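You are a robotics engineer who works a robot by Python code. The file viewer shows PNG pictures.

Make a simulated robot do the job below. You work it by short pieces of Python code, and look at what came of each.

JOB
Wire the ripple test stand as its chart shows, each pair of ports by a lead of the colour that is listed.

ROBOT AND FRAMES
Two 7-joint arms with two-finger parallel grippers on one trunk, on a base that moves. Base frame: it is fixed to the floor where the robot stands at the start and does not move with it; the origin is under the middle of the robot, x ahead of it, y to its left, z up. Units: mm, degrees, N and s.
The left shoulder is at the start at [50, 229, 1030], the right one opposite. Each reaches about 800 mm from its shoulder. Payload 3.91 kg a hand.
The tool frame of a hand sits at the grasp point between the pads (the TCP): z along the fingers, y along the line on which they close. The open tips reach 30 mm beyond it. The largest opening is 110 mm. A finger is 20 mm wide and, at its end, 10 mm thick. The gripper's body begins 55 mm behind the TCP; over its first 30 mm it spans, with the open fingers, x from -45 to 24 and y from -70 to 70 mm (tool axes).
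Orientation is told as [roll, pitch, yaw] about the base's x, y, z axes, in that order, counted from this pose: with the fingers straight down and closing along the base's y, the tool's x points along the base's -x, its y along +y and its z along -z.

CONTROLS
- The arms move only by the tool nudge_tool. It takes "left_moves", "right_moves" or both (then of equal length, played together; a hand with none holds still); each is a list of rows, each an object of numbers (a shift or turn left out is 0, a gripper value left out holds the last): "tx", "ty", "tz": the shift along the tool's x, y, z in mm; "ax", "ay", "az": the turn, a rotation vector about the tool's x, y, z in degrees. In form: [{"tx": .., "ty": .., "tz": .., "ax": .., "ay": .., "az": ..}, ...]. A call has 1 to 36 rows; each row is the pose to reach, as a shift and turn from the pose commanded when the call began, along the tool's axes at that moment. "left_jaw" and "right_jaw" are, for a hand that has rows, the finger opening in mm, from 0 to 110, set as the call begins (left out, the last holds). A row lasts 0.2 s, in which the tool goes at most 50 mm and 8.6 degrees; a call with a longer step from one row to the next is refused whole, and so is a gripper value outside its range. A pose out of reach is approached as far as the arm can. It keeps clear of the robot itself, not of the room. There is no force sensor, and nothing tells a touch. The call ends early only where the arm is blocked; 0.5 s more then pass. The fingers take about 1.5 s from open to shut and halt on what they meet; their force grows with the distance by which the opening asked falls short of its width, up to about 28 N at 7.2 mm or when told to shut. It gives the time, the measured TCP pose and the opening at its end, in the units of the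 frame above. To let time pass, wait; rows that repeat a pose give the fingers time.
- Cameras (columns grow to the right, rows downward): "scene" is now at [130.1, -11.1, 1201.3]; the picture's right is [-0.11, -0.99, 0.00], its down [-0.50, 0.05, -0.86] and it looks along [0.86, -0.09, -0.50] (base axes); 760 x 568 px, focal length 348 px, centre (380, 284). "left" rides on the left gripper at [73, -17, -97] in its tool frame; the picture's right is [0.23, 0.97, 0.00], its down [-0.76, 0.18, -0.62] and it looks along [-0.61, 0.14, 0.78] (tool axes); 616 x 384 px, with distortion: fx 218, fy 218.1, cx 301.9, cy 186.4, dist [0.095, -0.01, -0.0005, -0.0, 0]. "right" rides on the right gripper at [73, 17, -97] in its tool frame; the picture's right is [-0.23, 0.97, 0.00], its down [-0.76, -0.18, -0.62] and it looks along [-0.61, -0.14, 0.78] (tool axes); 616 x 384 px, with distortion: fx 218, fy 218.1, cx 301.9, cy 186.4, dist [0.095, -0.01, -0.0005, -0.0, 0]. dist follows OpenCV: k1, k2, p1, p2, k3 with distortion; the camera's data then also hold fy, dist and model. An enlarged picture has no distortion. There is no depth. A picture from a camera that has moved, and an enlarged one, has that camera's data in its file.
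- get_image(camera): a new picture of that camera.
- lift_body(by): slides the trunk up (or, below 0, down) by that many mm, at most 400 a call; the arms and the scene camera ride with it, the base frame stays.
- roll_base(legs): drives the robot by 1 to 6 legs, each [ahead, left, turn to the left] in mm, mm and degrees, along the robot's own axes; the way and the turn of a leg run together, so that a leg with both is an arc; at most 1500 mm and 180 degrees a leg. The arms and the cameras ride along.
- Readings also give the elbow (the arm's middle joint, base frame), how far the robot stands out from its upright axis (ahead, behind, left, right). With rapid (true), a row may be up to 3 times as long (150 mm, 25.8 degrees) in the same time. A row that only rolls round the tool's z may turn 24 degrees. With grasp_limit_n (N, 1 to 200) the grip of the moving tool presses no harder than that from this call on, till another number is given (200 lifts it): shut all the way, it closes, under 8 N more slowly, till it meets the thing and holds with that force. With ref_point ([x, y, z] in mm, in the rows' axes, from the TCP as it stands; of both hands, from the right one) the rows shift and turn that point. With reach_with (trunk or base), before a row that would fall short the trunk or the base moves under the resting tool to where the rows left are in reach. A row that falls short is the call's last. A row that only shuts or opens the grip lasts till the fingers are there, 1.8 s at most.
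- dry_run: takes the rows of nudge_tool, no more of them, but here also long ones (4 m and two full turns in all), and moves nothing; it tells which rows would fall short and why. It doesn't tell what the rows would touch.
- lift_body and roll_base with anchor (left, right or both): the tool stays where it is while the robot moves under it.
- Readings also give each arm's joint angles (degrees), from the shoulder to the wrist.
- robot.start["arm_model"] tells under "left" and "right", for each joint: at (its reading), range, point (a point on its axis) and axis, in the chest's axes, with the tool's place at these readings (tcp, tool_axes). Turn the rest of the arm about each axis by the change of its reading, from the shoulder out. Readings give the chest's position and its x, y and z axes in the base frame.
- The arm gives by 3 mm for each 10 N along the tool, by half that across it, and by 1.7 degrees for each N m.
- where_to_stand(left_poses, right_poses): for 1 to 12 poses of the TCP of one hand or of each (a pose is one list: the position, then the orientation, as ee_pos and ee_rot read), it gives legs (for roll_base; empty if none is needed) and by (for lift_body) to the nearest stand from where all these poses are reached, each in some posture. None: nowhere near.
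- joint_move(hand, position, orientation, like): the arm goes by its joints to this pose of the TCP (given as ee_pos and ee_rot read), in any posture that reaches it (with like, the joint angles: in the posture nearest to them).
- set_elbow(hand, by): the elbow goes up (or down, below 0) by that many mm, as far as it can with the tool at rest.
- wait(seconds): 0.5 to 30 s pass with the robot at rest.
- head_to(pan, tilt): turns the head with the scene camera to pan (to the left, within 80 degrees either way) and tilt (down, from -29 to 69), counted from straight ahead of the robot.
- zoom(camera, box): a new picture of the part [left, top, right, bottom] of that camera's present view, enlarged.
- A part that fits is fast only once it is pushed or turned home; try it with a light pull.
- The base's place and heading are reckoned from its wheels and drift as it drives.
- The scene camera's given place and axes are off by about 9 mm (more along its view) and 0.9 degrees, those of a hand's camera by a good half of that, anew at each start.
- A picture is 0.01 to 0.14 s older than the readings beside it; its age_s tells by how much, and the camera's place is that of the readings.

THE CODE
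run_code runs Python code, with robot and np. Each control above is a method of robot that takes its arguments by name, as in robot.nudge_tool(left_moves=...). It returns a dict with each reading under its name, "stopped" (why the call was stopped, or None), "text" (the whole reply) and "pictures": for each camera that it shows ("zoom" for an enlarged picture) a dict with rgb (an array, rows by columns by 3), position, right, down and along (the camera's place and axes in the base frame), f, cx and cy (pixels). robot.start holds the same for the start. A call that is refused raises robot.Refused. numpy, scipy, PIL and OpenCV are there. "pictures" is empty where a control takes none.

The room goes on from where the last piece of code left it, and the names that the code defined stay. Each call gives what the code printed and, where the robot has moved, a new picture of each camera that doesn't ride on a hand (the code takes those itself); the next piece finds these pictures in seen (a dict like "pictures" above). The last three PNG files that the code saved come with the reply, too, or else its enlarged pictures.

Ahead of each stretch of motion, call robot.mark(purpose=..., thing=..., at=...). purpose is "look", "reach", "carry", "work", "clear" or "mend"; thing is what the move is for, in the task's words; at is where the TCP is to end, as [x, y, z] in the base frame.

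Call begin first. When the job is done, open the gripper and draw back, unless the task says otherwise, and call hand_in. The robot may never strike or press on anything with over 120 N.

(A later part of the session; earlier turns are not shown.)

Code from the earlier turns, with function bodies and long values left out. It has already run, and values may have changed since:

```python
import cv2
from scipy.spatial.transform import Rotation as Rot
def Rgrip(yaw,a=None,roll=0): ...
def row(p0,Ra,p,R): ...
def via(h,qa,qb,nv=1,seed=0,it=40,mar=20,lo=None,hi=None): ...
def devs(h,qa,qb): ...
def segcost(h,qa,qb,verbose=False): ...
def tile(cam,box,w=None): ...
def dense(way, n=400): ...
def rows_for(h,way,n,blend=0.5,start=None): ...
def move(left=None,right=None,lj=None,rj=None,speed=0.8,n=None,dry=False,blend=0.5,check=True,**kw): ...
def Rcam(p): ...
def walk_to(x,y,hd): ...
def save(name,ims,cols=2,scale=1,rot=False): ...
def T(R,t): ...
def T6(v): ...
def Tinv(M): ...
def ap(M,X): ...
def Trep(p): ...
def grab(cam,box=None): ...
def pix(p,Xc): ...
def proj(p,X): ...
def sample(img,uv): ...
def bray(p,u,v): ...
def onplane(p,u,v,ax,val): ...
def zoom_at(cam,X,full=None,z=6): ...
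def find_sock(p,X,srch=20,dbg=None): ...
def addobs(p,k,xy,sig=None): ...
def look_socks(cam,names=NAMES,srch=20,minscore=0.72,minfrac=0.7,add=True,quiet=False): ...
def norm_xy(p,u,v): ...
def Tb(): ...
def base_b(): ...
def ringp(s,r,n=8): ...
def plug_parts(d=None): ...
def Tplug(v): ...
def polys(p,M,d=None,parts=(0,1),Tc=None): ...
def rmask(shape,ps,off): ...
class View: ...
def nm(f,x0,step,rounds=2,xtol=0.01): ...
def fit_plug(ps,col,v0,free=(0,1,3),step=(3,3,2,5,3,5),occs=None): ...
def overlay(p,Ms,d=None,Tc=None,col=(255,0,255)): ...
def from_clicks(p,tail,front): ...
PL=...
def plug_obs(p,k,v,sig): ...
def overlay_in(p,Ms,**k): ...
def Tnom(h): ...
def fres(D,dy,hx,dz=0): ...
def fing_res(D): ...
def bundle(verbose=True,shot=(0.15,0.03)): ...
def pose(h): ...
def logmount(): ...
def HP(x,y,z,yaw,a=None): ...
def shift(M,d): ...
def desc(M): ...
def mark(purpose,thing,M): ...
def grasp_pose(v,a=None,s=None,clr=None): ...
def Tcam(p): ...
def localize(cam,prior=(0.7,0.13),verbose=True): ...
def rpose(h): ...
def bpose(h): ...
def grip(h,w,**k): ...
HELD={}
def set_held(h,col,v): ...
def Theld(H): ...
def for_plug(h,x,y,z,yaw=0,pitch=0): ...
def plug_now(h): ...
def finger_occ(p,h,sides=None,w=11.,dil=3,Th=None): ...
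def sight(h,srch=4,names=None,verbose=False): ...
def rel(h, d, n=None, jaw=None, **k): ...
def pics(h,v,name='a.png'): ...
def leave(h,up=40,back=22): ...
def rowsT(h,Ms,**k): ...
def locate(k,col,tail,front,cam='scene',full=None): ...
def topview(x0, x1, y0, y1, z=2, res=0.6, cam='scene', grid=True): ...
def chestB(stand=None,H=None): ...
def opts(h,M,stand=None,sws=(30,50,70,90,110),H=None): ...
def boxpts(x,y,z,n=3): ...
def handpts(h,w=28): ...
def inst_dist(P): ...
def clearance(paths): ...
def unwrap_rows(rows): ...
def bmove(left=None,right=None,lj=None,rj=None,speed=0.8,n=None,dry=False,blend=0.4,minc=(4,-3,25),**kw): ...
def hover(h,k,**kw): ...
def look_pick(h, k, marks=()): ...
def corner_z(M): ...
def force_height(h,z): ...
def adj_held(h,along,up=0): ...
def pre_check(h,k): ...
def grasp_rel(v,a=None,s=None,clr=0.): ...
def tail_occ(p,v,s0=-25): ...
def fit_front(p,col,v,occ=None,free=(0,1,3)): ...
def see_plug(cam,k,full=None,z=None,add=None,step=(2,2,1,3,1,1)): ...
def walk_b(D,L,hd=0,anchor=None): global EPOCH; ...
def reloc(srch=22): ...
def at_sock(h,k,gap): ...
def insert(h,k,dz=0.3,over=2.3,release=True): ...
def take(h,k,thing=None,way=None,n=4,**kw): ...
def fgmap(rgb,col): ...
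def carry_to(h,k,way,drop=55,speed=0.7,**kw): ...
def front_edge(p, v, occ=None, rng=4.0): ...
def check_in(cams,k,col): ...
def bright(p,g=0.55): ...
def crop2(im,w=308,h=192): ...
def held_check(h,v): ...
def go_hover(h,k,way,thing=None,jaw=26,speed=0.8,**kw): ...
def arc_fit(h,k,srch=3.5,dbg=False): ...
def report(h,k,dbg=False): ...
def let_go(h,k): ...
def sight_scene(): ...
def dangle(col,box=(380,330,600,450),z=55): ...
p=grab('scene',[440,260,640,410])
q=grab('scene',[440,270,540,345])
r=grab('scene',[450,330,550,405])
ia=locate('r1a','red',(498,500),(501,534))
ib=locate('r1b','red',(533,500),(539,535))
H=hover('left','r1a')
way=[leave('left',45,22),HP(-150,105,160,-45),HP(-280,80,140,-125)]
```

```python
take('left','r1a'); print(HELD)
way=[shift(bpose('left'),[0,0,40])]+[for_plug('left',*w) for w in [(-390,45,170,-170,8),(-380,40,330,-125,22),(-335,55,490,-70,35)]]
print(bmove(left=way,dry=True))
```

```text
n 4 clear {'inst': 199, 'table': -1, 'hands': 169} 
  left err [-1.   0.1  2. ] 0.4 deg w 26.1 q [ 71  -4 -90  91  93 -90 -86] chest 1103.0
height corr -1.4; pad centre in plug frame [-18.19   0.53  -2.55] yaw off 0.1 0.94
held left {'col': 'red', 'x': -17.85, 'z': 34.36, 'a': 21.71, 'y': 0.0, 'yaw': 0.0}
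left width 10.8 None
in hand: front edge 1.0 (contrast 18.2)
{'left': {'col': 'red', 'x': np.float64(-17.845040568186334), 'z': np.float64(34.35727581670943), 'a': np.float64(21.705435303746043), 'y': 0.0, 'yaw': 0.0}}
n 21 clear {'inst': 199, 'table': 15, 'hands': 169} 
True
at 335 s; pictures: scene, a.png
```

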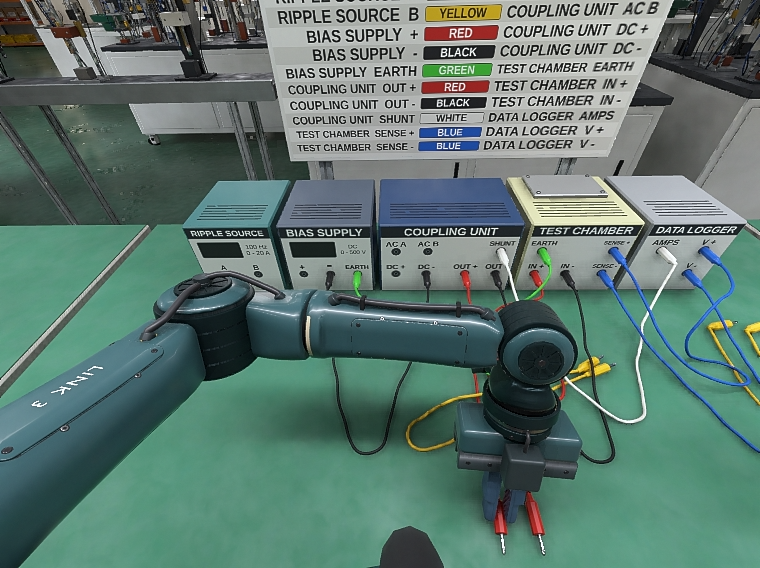

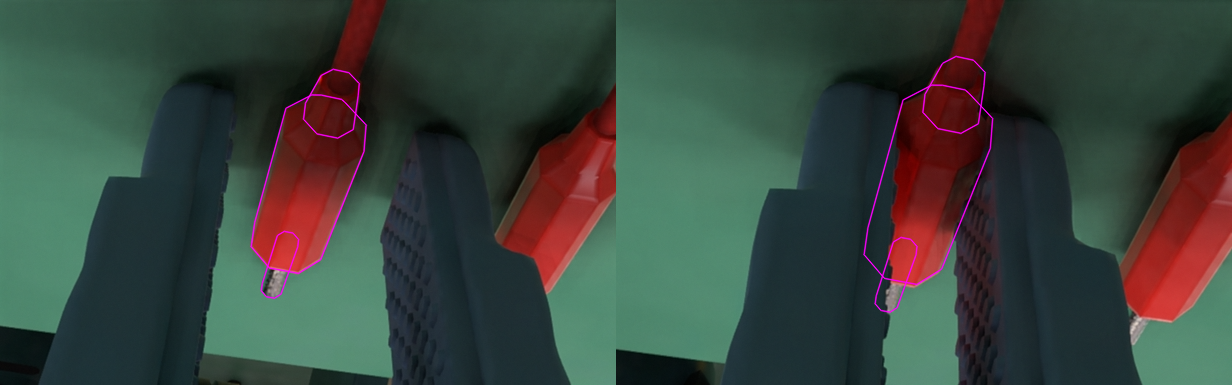

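```python
mark('carry','red lead to BIAS +',at_sock('left','Bp',0))
bmove(left=way,n=21,blend=0.8)
save('a.png',[grab('left')['rgb'],grab('right')['rgb']])
```

```text
n 21 clear {'inst': 199, 'table': 15, 'hands': 169} 
  left err [ 0.4 -0.4  0.4] 0.4 deg w 10.8 q [120  23 -55 114 102 -72  42] chest 1103.8
at 339 s; pictures: scene, a.png
```

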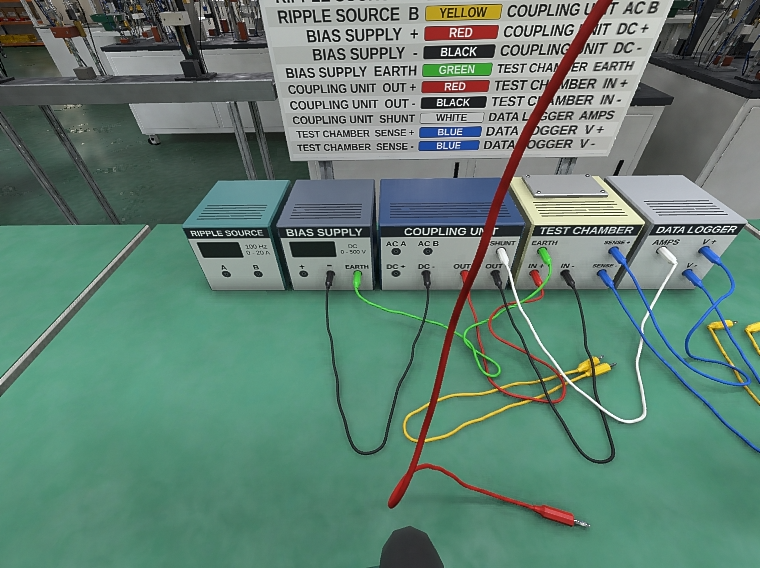

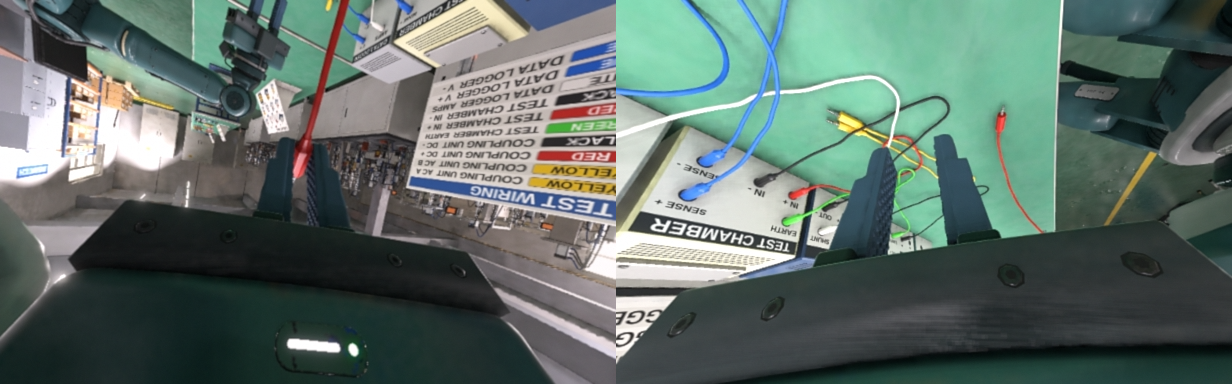

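```python
way=[for_plug('left',*w) for w in [(-230,190,390,-35,22),(-130,290,200,-10,5)]]
v,w=carry_to('left','Bp',way,drop=45)
```

```text
n 20 clear {'inst': 32, 'table': 39, 'hands': 324} 
  left err [-1.3  2.8  0.3] 0.2 deg w 10.8 q [ 86  41 -94  96  67 -72  62] chest 1103.6
Bp plug-sock [-24.46   3.31   0.91] ang [0.11 0.22 0.15] w 10.8 ['A', 'B', 'DCp'] max res 0.02
in hand: front edge -0.6 (contrast 12.1)
at 345 s; pictures: scene, a.png
```

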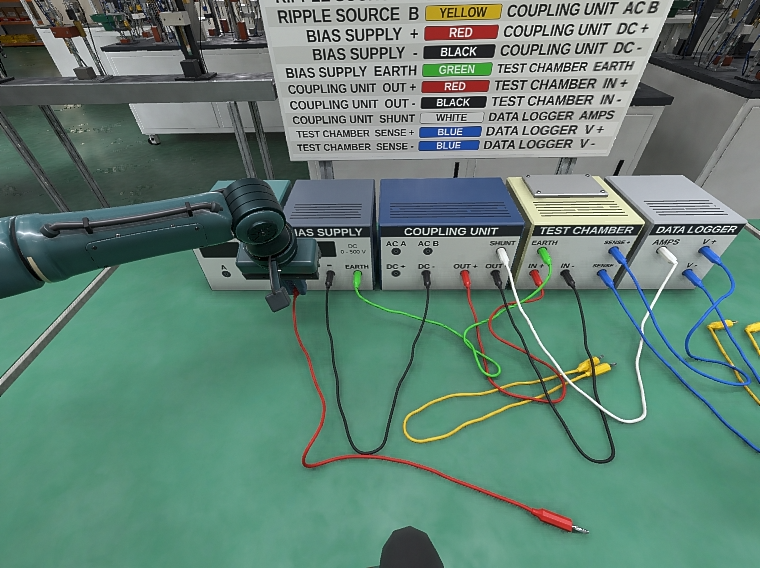

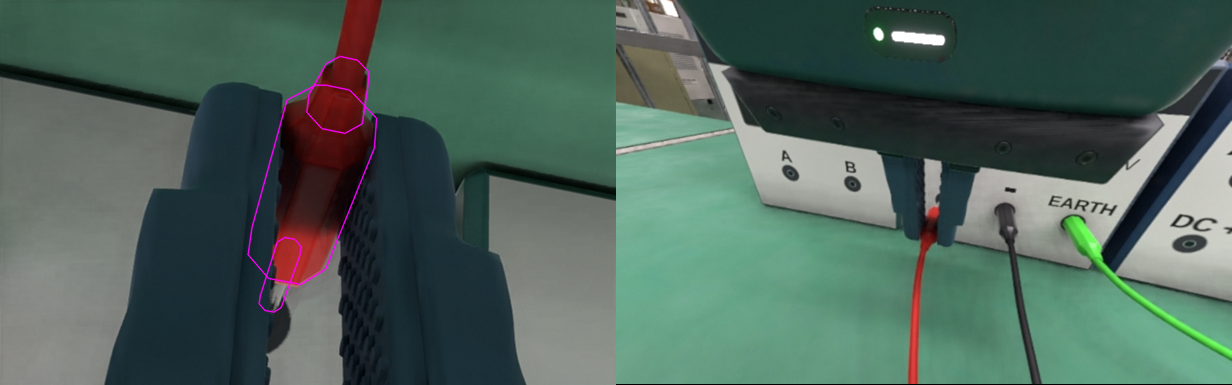

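```python
ok=insert('left','Bp',dz=0.4); print(ok)
```

```text
in hand: front edge -0.6 (contrast 12.3)
Bp plug-sock [-12.    -0.08   0.52] ang [ 0.51 -0.14 -0.12] w 10.8 ['A', 'B', 'DCp', 'Bp~(-0.0 -0.1 n32)'] max res 0.07
in hand: front edge 0.7 (contrast 26.7)
Bp plug-sock [-1.37 -0.24  0.61] ang [ 0.51 -0.53  0.01] w 10.8 ['A', 'B', 'DCp'] max res 0.11
in hand: front edge 0.5 (contrast 5.2)
extra give 3.7
Bp plug-sock [ 1.04 -0.53  0.03] ang [ 0.42 -0.15 -0.02] w 25.8 ['A', 'B', 'DCp', 'Bp~(-0.1 0.0 n43)'] max res 0.08
left Bp in socket: gap -1.5 lat -0.3 score 0.92; edge gap -0.4 (3.6)
True
at 348 s; pictures: scene, a.png
```

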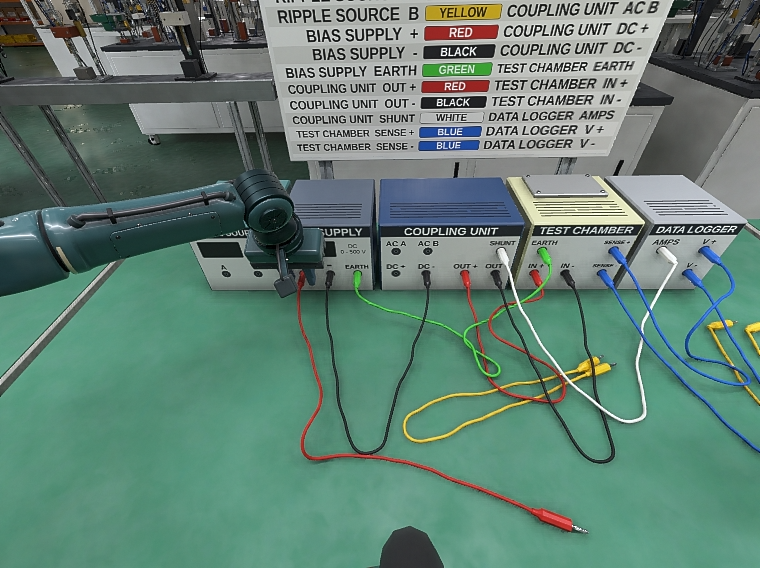

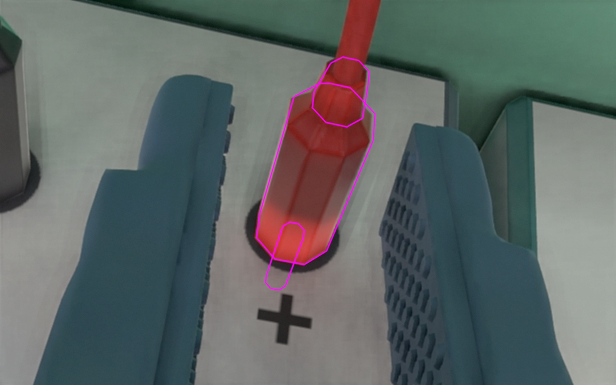

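```python
ia=locate('r1b','red',(538,513),(572,526));save('a.png',[ia])
H=hover('left','r1b');print(desc(H));opts('left',H,sws=(50,70,90,110))
way=[leave('left',45,22),HP(-190,210,160,-40),HP(-320,50,130,-95)]
print(bmove(left=way+[shift(H,[0,0,20]),H],dry=True))
```

```text
r1b [-378.46  -30.64    6.   -109.46] 0.94
(-368.3 -1.9 60.2 | 0.0 -22.0 -109.5)
   left 50 mg 19 [ 53  -4 -74 107  60 -93  -8]
   left 70 mg 22 [ 68  -1 -86 107  71 -78  -1]
   left 90 mg 21 [ 84  -2 -98 107  81 -62   3]
   left 110 mg 18 [  99   -5 -109  107   92  -46    4]
n 20 clear {'inst': 13, 'table': 29, 'hands': 179} 
True
at 348 s; pictures: scene, a.png
```

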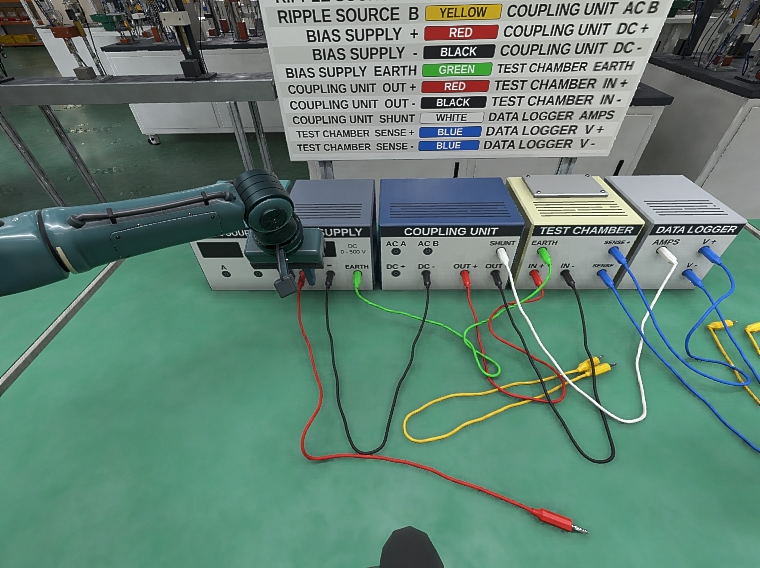

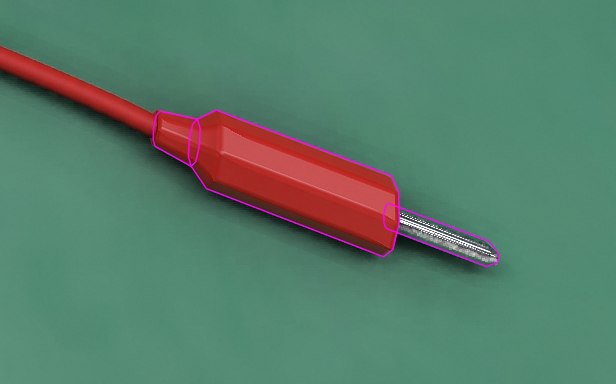

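```python
w,sc=go_hover('left','r1b',way,speed=0.9)
if sc>0.85: take('left','r1b'); print(HELD)
```

```text
n 18 clear {'inst': 14, 'table': 29, 'hands': 179} 
  left err [-2.8  0.3  0.4] 0.5 deg w 25.8 q [ 83  -1 -97 107  80 -63   3] chest 1102.6
r1b seen [-379.75  -30.1     6.   -109.49] moved [-1.28  0.54 -0.02] 0.96 []
n 4 clear {'inst': 279, 'table': -1, 'hands': 182} 
  left err [ 0.3 -0.9  1. ] 0.3 deg w 25.7 q [  80   -2 -101  105   77  -61    3] chest 1106.8
height corr -0.3; pad centre in plug frame [-18.86  -0.56  -2.53] yaw off -0.2 0.93
held left {'col': 'red', 'x': -18.45, 'z': 34.65, 'a': 21.82, 'y': 0.0, 'yaw': 0.0}
left width 11.1 None
in hand: front edge 0.1 (contrast 16.7)
{'left': {'col': 'red', 'x': np.float64(-18.445684481401088), 'z': np.float64(34.6538371447016), 'a': np.float64(21.817436905101687), 'y': 0.0, 'yaw': 0.0}}
at 354 s; pictures: scene, a.png
```

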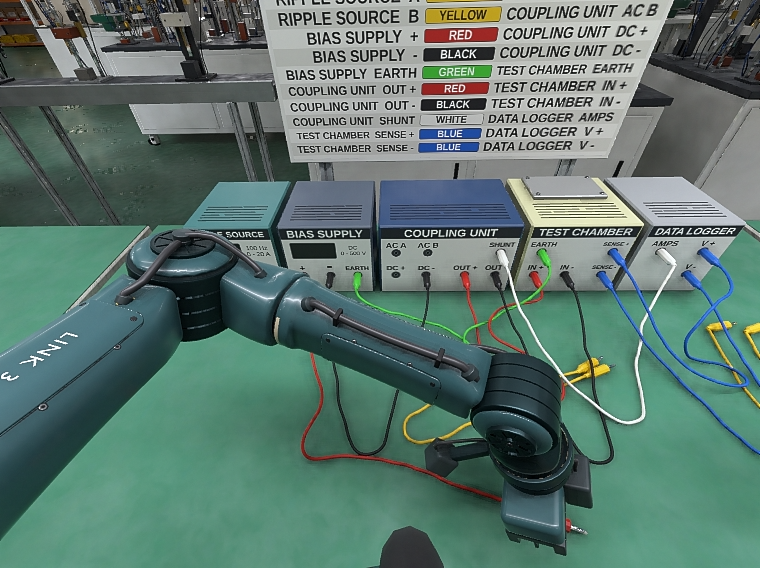

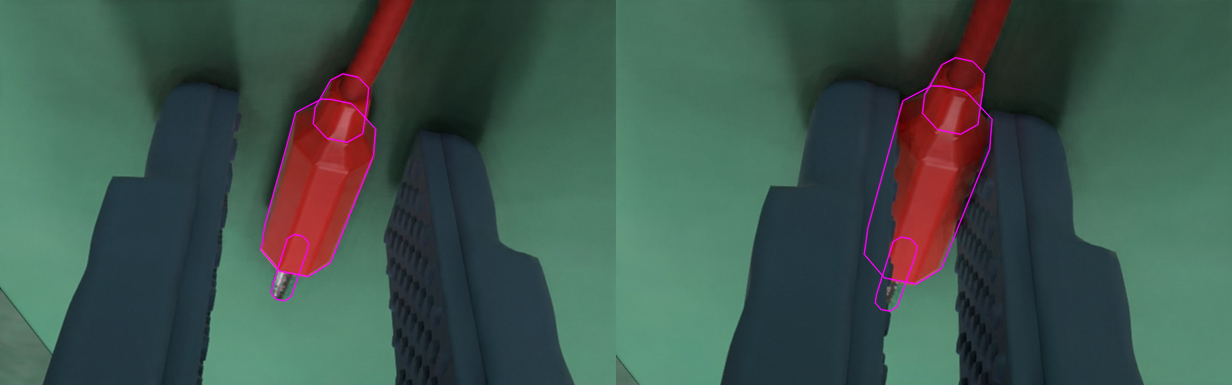

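```python
way=[shift(bpose('left'),[3,5,40]),for_plug('left',-315,75,125,-70),for_plug('left',-180,165,135,-22)]
v,w=carry_to('left','DCp',way,drop=45,speed=0.8)
```

```text
n 21 clear {'inst': 33, 'table': 16, 'hands': 185} 
  left err [-2.2 -1.4 -1.8] 0.4 deg w 11.2 q [ 88  13 -97  80  68 -75  74] chest 1102.0
DCp plug-sock [-25.45  -0.16  -0.77] ang [-0.24  0.32  0.2 ] w 11.2 ['B', 'DCp~(-0.6 -0.7 n40)', 'Bp~(-0.2 -0.3 n74)', 'Bm~(-0.4 -0.4 n80)', 'BE~(-0.6 -0.5 n78)', 'DCm~(-1.1 -0.8 n78)', 'OUTp~(-1.3 -0.9 n58)', 'OUTm~(-1.6 -1.1 n78)'] max res 0.11
in hand: front edge -1.1 (contrast 11.4)
at 359 s; pictures: scene, a.png
```

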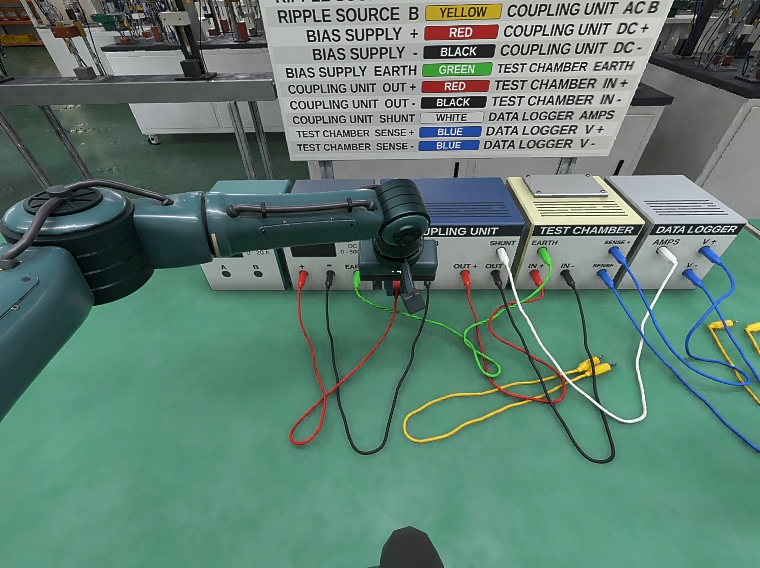

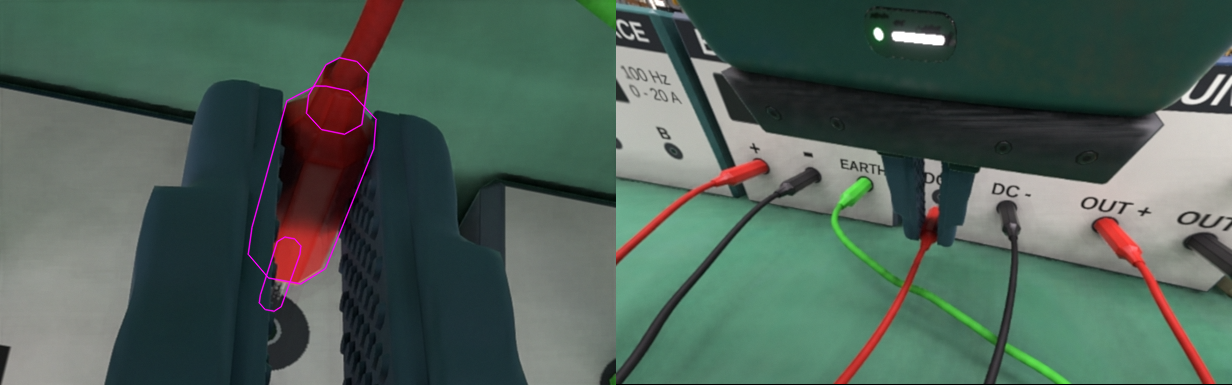

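```python
ok=insert('left','DCp',dz=0.6); print(ok)
```

```text
in hand: front edge -1.1 (contrast 10.9)
DCp plug-sock [-12.9    0.19   0.66] ang [ 0.36 -0.47 -0.26] w 11.1 ['B', 'DCp~(0.5 -0.5 n32)', 'Bp~(0.3 -0.2 n67)', 'Bm~(0.3 -0.3 n80)', 'BE~(0.3 -0.3 n76)', 'DCm~(0.2 -0.5 n77)', 'OUTp~(0.1 -0.6 n58)', 'OUTm~(-0.2 -0.7 n80)'] max res 0.17
in hand: front edge 0.2 (contrast 15.1)
DCp plug-sock [-0.78  0.04  0.61] ang [ 0.32 -0.97 -0.19] w 11.1 ['B', 'Bp~(-0.6 -0.1 n69)', 'Bm~(-0.8 -0.1 n79)', 'BE~(-1.0 -0.2 n76)', 'DCm~(-1.2 -0.3 n79)', 'OUTp~(-1.2 -0.3 n59)'] max res 0.12
in hand: front edge 0.0 (contrast 4.0)
extra give 3.1
DCp plug-sock [ 0.87 -0.76  1.33] ang [ 0.06 -0.39 -0.27] w 26.0 ['B', 'Bp~(-0.5 -0.3 n66)', 'Bm~(-0.8 -0.4 n78)', 'BE~(-1.2 -0.5 n75)', 'DCm~(-2.0 -0.8 n73)', 'OUTp~(-2.6 -1.0 n54)', 'OUTm~(-3.1 -1.3 n54)'] max res 0.09
left DCp in socket: gap -1.4 lat -0.1 score 0.94; edge gap -0.3 (4.2)
True
at 362 s; pictures: scene, a.png
```

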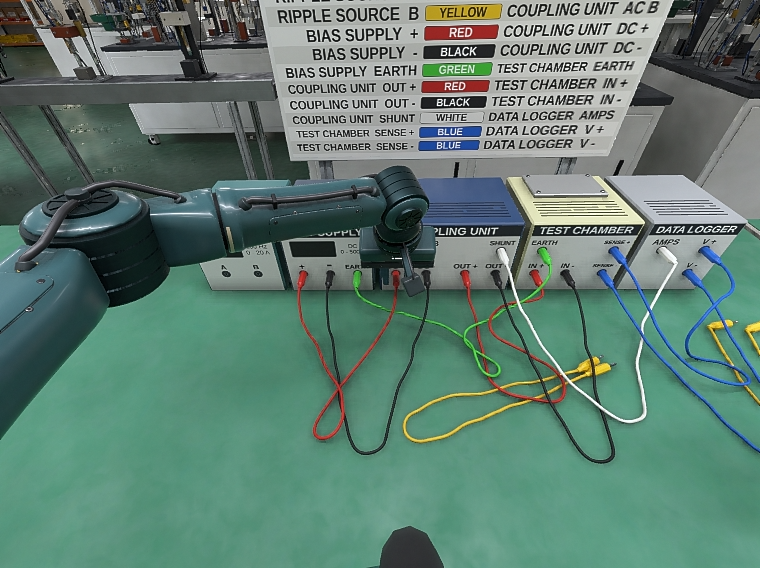

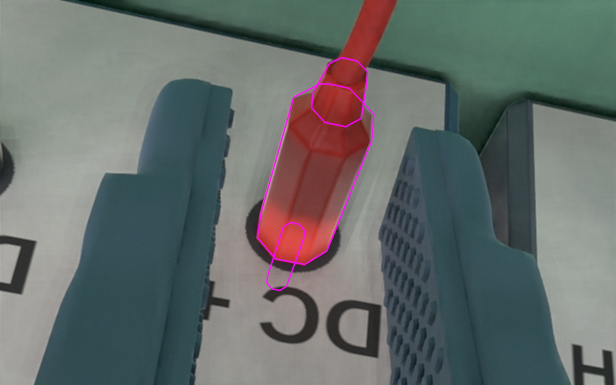

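```python
im=topview(-440,0,-260,400,res=0.5)
save('a.png',[im]);save('b.png',[grab('scene',[550,335,640,402])['rgb'],grab('scene',[395,355,535,460])['rgb']])
```

```text
at 362 s; pictures: a.png, b.png
```

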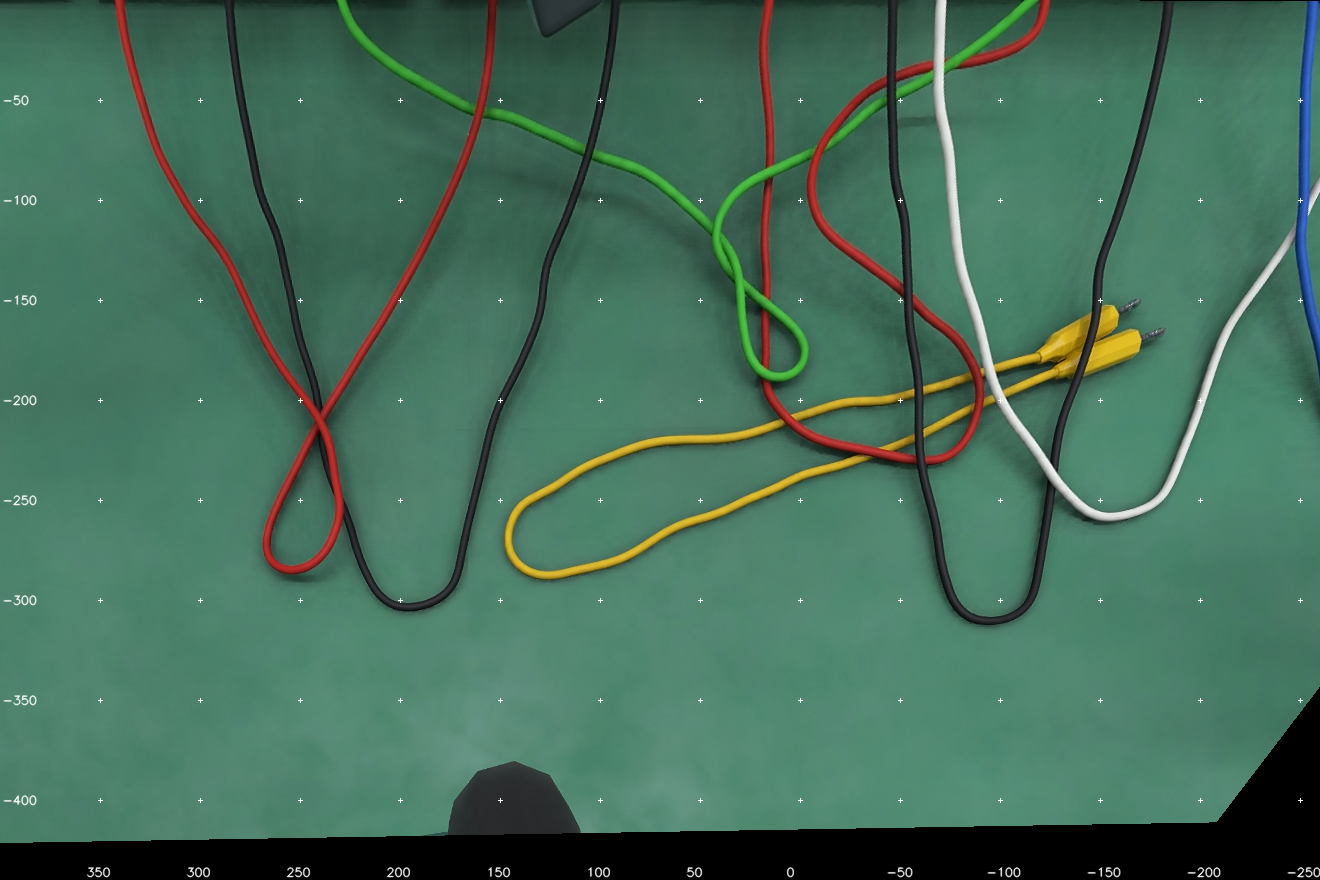

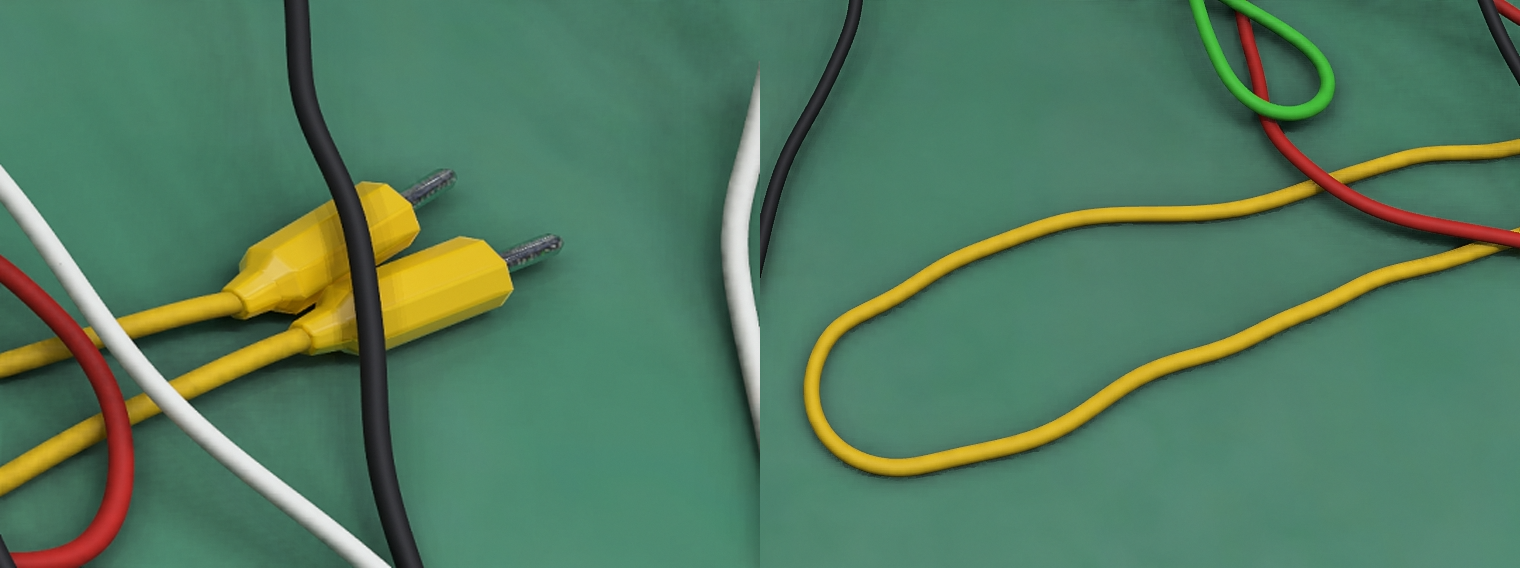

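```python
def HL(x,y,z,yaw,tilt,lean):
    # lean>0: fingertips lean toward the robot
    R=Rot.from_euler('y',lean,degrees=True).as_matrix()@Rgrip(yaw,tilt);return T(R,np.array([x,y,z])-30*R[:,2])
for w in [(-268,72,0,-63,0,0),(-340,95,45,-55,0,8),(-405,170,70,-55,0,20),(-412,300,60,-65,0,30),(-405,400,10,-72,0,30),(-405,400,10,-72,-10,30),(-405,400,10,-72,10,35)]:
    M=HL(*w);print(w,M[:3,2].round(2));opts('left',M,sws=(50,70,90,110))
save('a.png',[im[300:700,400:900]])
```

```text
(-268, 72, 0, -63, 0, 0) [ 0.  0. -1.]
   left 50 mg 4 [  54   -1  -69   96   53 -111   23]
   left 70 mg 18 [ 68   2 -83  96  69 -97  31]
   left 90 mg 25 [ 83   2 -98  96  82 -83  34]
   left 110 mg 21 [  97   -2 -112   96   95  -68   35]
(-340, 95, 45, -55, 0, 8) [-0.14  0.   -0.99]
   left 50 mg -2 [  55    1  -68  108   69 -117   45]
   left 70 mg 14 [  70    5  -81  108   81 -101   50]
   left 90 mg 29 [ 86   6 -94 108  93 -84  50]
   left 110 mg 26 [ 102    3 -108  108  105  -68   48]
(-405, 170, 70, -55, 0, 20) [-0.34  0.   -0.94]
   left 50 mg -2 [  52   12  -63  125   87 -117   56]
   left 70 mg 16 [ 69  18 -78 125  96 -99  55]
   left 90 mg 19 [ 88  19 -93 125 105 -82  52]
   left 110 mg 19 [ 106   16 -109  125  116  -65   45]
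(-412, 300, 60, -65, 0, 30) [-0.5   0.   -0.87]
   left 50 mg -8 [  37   35  -46  134   97 -123   31]
   left 70 mg 10 [  57   45  -67  134  103 -105   28]
   left 90 mg 10 [ 83  48 -95 134 110 -87  23]
   left 110 mg 10 [ 108   42 -121  134  119  -70   15]
(-405, 400, 10, -72, 0, 30) [-0.5   0.   -0.87]
   left 50 mg -16 [  11   45  -21  133   82 -131   -5]
   left 70 mg 3 [  26   60  -42  133   91 -112   -3]
   left 90 mg 11 [ 65  69 -86 133  98 -94  -5]
   left 110 mg 11 [ 106   62 -133  133  106  -76   -8]
(-405, 400, 10, -72, -10, 30) [-0.54  0.17 -0.83]
   left 50 mg -22 [  19   42  -32  130   82 -137    1]
   left 70 mg -3 [  37   55  -56  130   91 -118    2]
   left 90 mg 14 [  70   60  -93  130   98 -100    1]
   left 110 mg 14 [ 101   54 -128  130  106  -82   -3]
(-405, 400, 10, -72, 10, 35) [-0.52 -0.17 -0.84]
   left 50 mg -12 [   4   45  -11  131   87 -127   -9]
   left 70 mg 7 [  14   62  -28  131   94 -108   -9]
   left 90 mg 13 [ 52  74 -73 131 102 -90 -12]
   left 110 mg 10 [ 109   69 -137  131  110  -72  -17]
at 362 s; pictures: a.png
```

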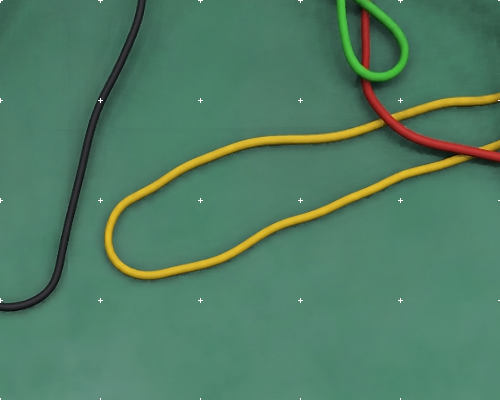

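```python
def cable_at(cam,c,yaw,half=14,span=12):
    p=zoom_at(cam,[c[0],c[1],2.3],z=3 if cam!='scene' else 5);t=np.array([np.cos(np.radians(yaw)),np.sin(np.radians(yaw)),0]);nrm=np.array([-t[1],t[0],0])
    s=np.arange(-span,span+.1,1.);d=np.arange(-half,half,.1);G=np.array([c[0],c[1],2.3])+s[:,None,None]*t+d[None,:,None]*nrm
    q=(proj(p,G)-.5).astype(np.float32);I=cv2.remap(p['rgb'],q[...,0],q[...,1],cv2.INTER_LINEAR).astype(float)
    m=(I[...,0]>0.9*I[...,1])&(I[...,0]>1.5*I[...,2]);ok=(m.sum(1)>30)&(m.sum(1)<75);mid=(m*d).sum(1)[ok]/m.sum(1)[ok]
    k=np.polyfit(s[ok],mid,1);c2=np.array([c[0],c[1],2.3])+k[1]*nrm;y2=yaw+np.degrees(np.arctan(k[0]))
    print(cam,'cable at',c2[:2],'yaw %.1f'%y2,'width %.1f'%(m.sum(1)[ok].mean()*.1),'n',ok.sum());return c2,y2,p
c,yw,p=cable_at('scene',[-269,74],-59)
G=HL(c[0],c[1],-1.0,yw,0,0)
mark('reach','yellow lead',G)
bmove(left=[leave('left',45,22),HP(-170,120,150,-30,12),shift(G,[0,0,50]),shift(G,[0,0,26])],lj=22,speed=0.85)
sight('scene');sight('left')
c2,y2,p=cable_at('left',c,yw)
save('a.png',[p['rgb'],grab('left')['rgb']])
```

```text
scene cable at [-269.91   73.45] yaw -58.1 width 4.3 n 25
n 13 clear {'inst': 14, 'table': 25, 'hands': 212} 
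  left err [-2.1  0.9 -1.6] 0.4 deg w 21.7 q [ 86   2 -97  98  85 -84  41] chest 1102.8
left cable at [-269.93   73.44] yaw -58.3 width 4.3 n 25
at 365 s; pictures: scene, a.png
```

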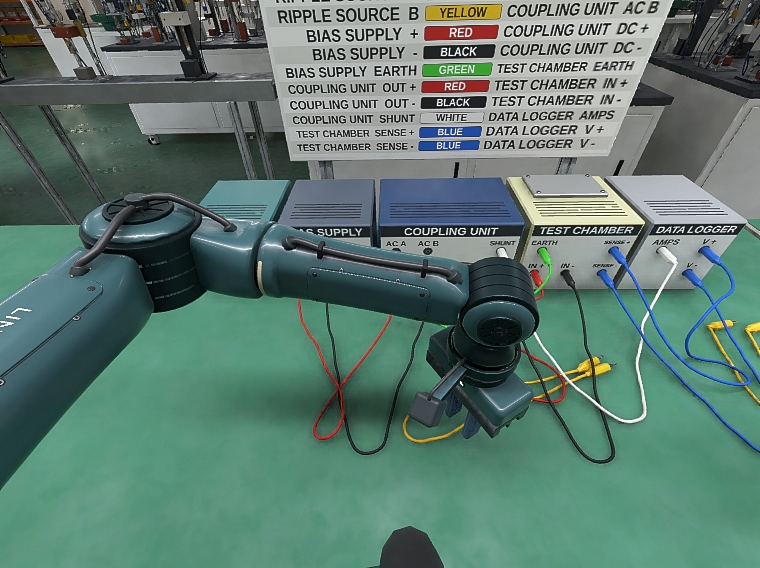

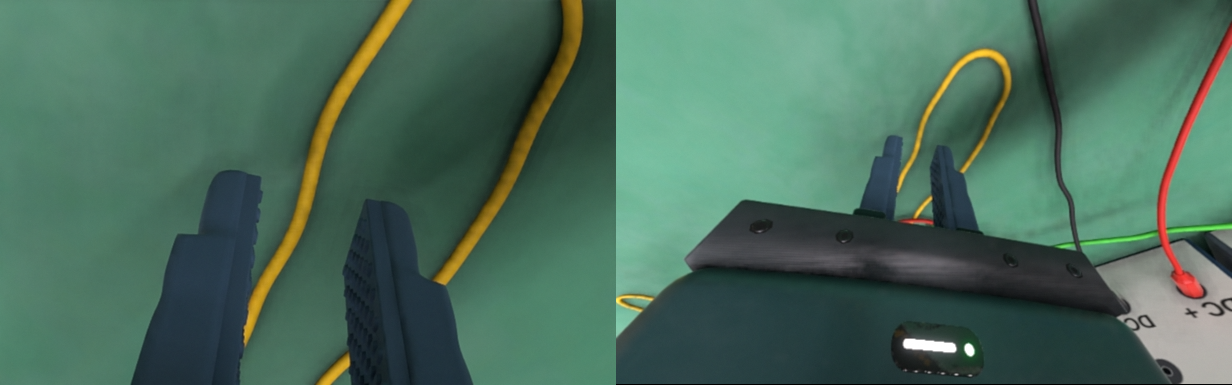

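```python
G=HL(c2[0],c2[1],-1.2,y2,0,0)
bmove(left=[G],n=4,blend=0.08)
grip('left',0)
p=zoom_at('left',c2,z=4);save('a.png',[p['rgb'],grab('left')['rgb']])
way=[HL(*w) for w in [(-285,77,22,-58,0,0),(-345,100,50,-56,0,8),(-402,170,70,-56,0,20),(-410,260,65,-62,0,28)]]
print(bmove(left=way,dry=True))
```

```text
n 4 clear {'inst': 193, 'table': -1, 'hands': 213} 
  left err [ 1.4 -0.5  1.8] 0.3 deg w 21.7 q [ 84   2 -99  96  83 -82  39] chest 1102.8
left width 2.7 None
n 9 clear {'inst': 201, 'table': 11, 'hands': 215} 
True
at 367 s; pictures: scene, a.png
```

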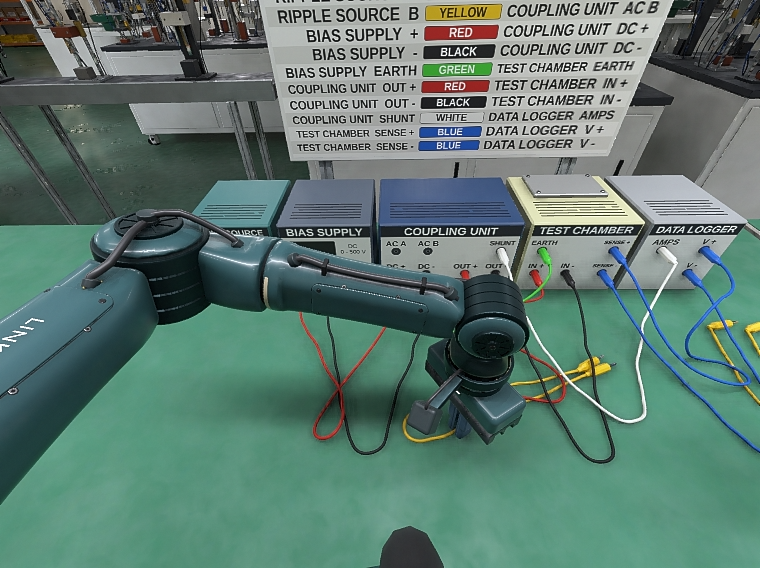

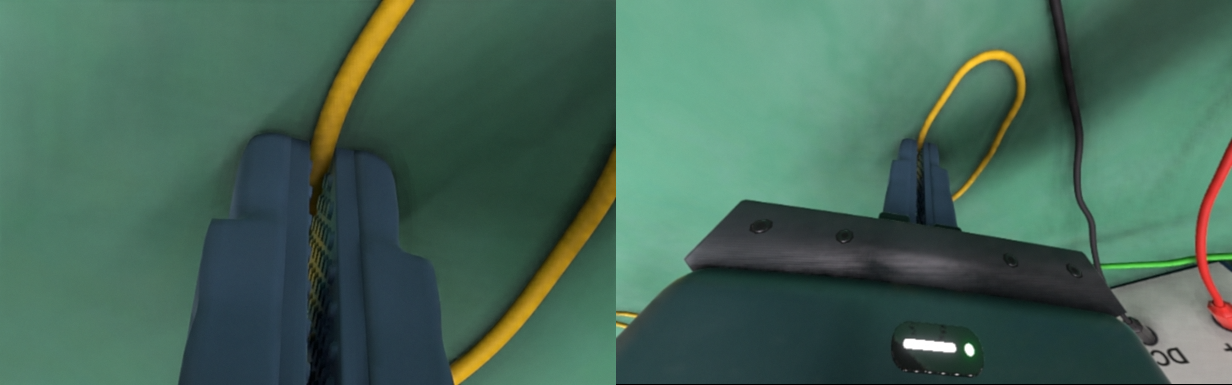

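```python
END=HL(-405,400,12,-72,0,30)
mark('carry','yellow lead out from under the wired leads',END)
way=[HL(*w) for w in [(-283,77,20,-58,0,0),(-345,105,52,-56,0,8),(-400,180,70,-56,0,20)]]
bmove(left=way,n=11,blend=0.5)
save('a.png',[grab('scene',[430,230,670,480])['rgb'],grab('right')['rgb']])
```

```text
n 11 clear {'inst': 197, 'table': 6, 'hands': 215} 
  left err [-0.7 -1.  -1.7] 0.4 deg w 2.7 q [ 84  21 -90 125 103 -86  51] chest 1100.1
at 370 s; pictures: scene, a.png
```

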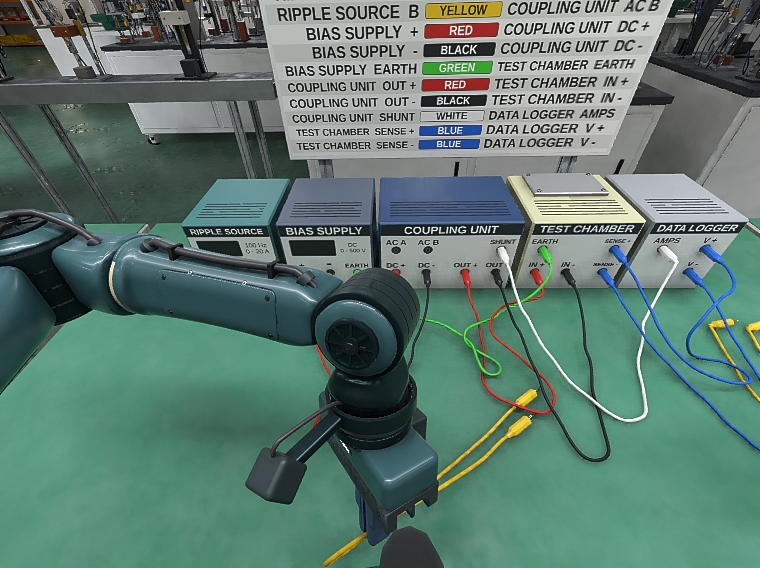

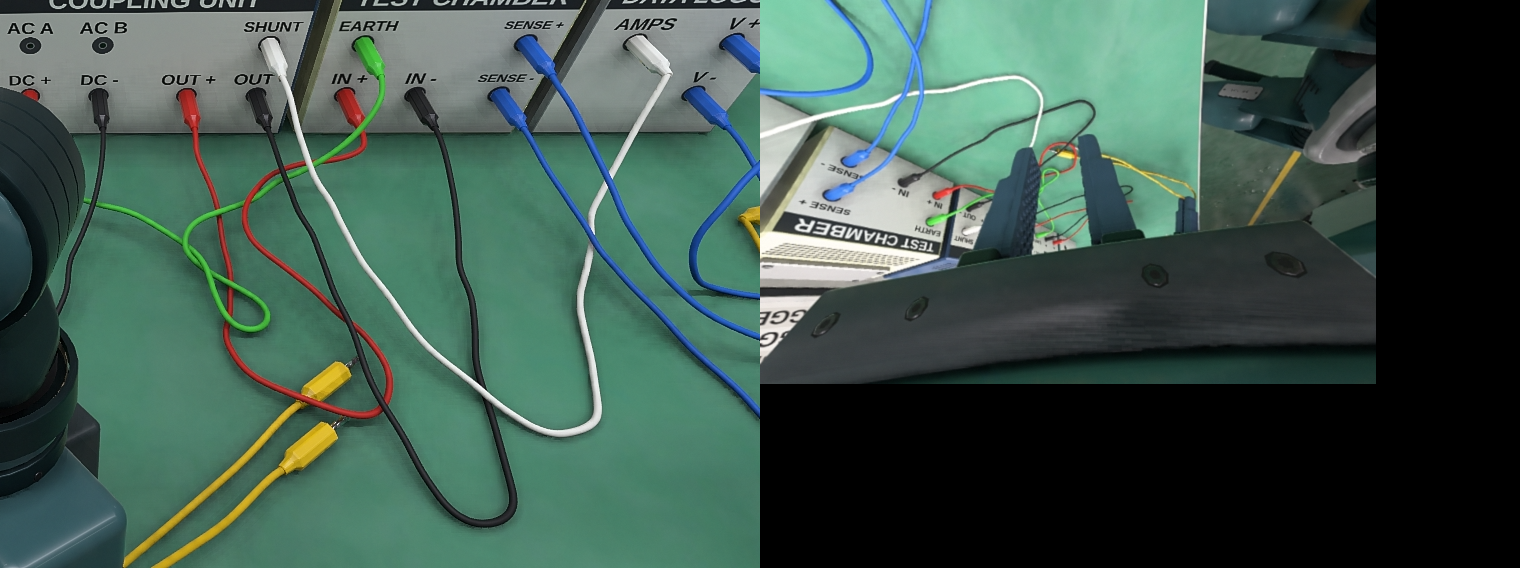

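```python
sight('scene')
ia=locate('y1a','yellow',(520,403),(533,393));ib=locate('y1b','yellow',(512,433),(528,420))
Ta=Tplug(PL['y1a'][1]);print('b in a',ap(Tinv(Ta),PL['y1b'][1][:3]))
im=topview(-440,-100,-150,300,res=0.5)
save('a.png',[ia,ib]);save('b.png',[im]);save('c.png',[grab('left')['rgb']])
```

```text
y1a [-220.39  -38.18    6.    -55.22] 0.98
y1b [-260.22  -18.      6.    -55.  ] 0.99
b in a [-39.3 -21.2   0. ]
at 370 s; pictures: a.png, b.png, c.png
```

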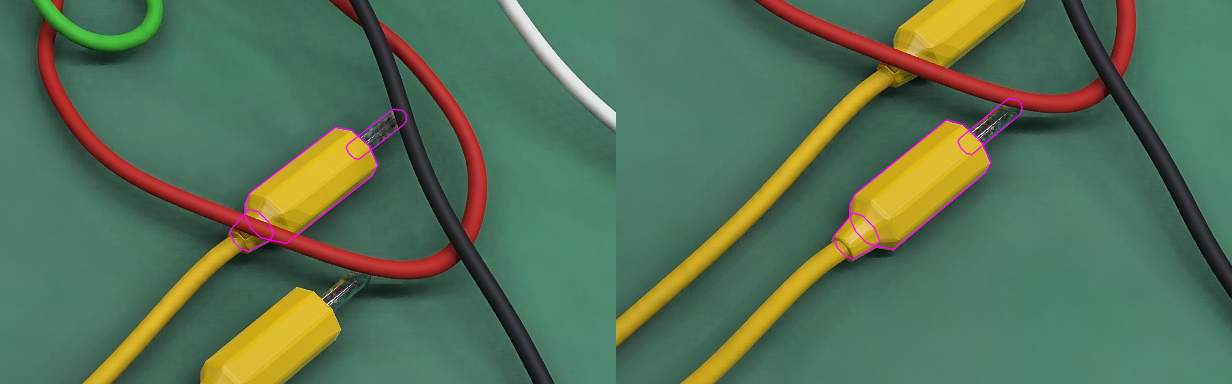

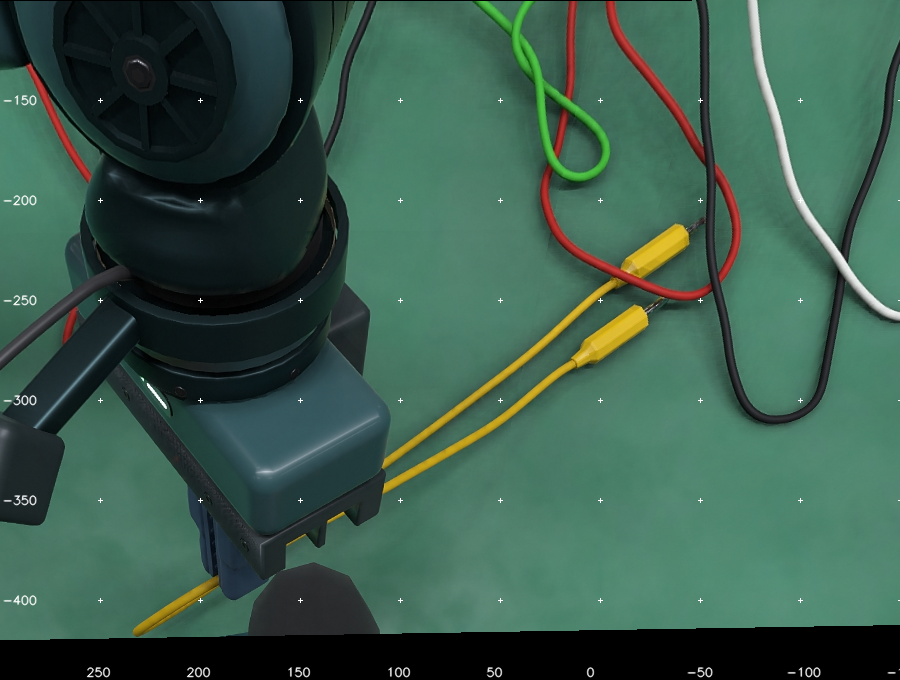

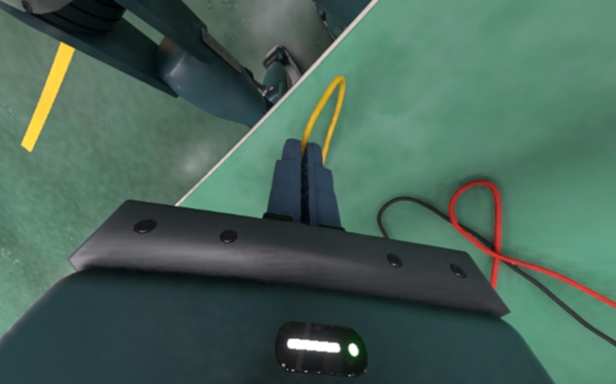

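```python
END=HL(-398,315,12,-115,0,27);opts('left',END,sws=(70,90,110))
mark('carry','yellow lead out from under the wired leads',END)
way=[HL(-402,225,58,-90,0,24),HL(-400,285,32,-112,0,27),END]
bmove(left=way,n=11,blend=0.5)
save('a.png',[grab('scene',[380,300,620,530])['rgb'],grab('left')['rgb']])
```

```text
left 70 mg 11 [  50   48  -67  132   92 -104  -30]
   left 90 mg 12 [ 77  51 -97 132  99 -86 -32]
   left 110 mg 12 [ 102   44 -124  132  108  -68  -36]
n 11 clear {'inst': 247, 'table': 0, 'hands': 330} 
  left err [ 2.1  0.4 -0.3] 0.4 deg w 2.7 q [ 70  51 -91 132  97 -89 -32] chest 1104.2
at 372 s; pictures: scene, a.png
```

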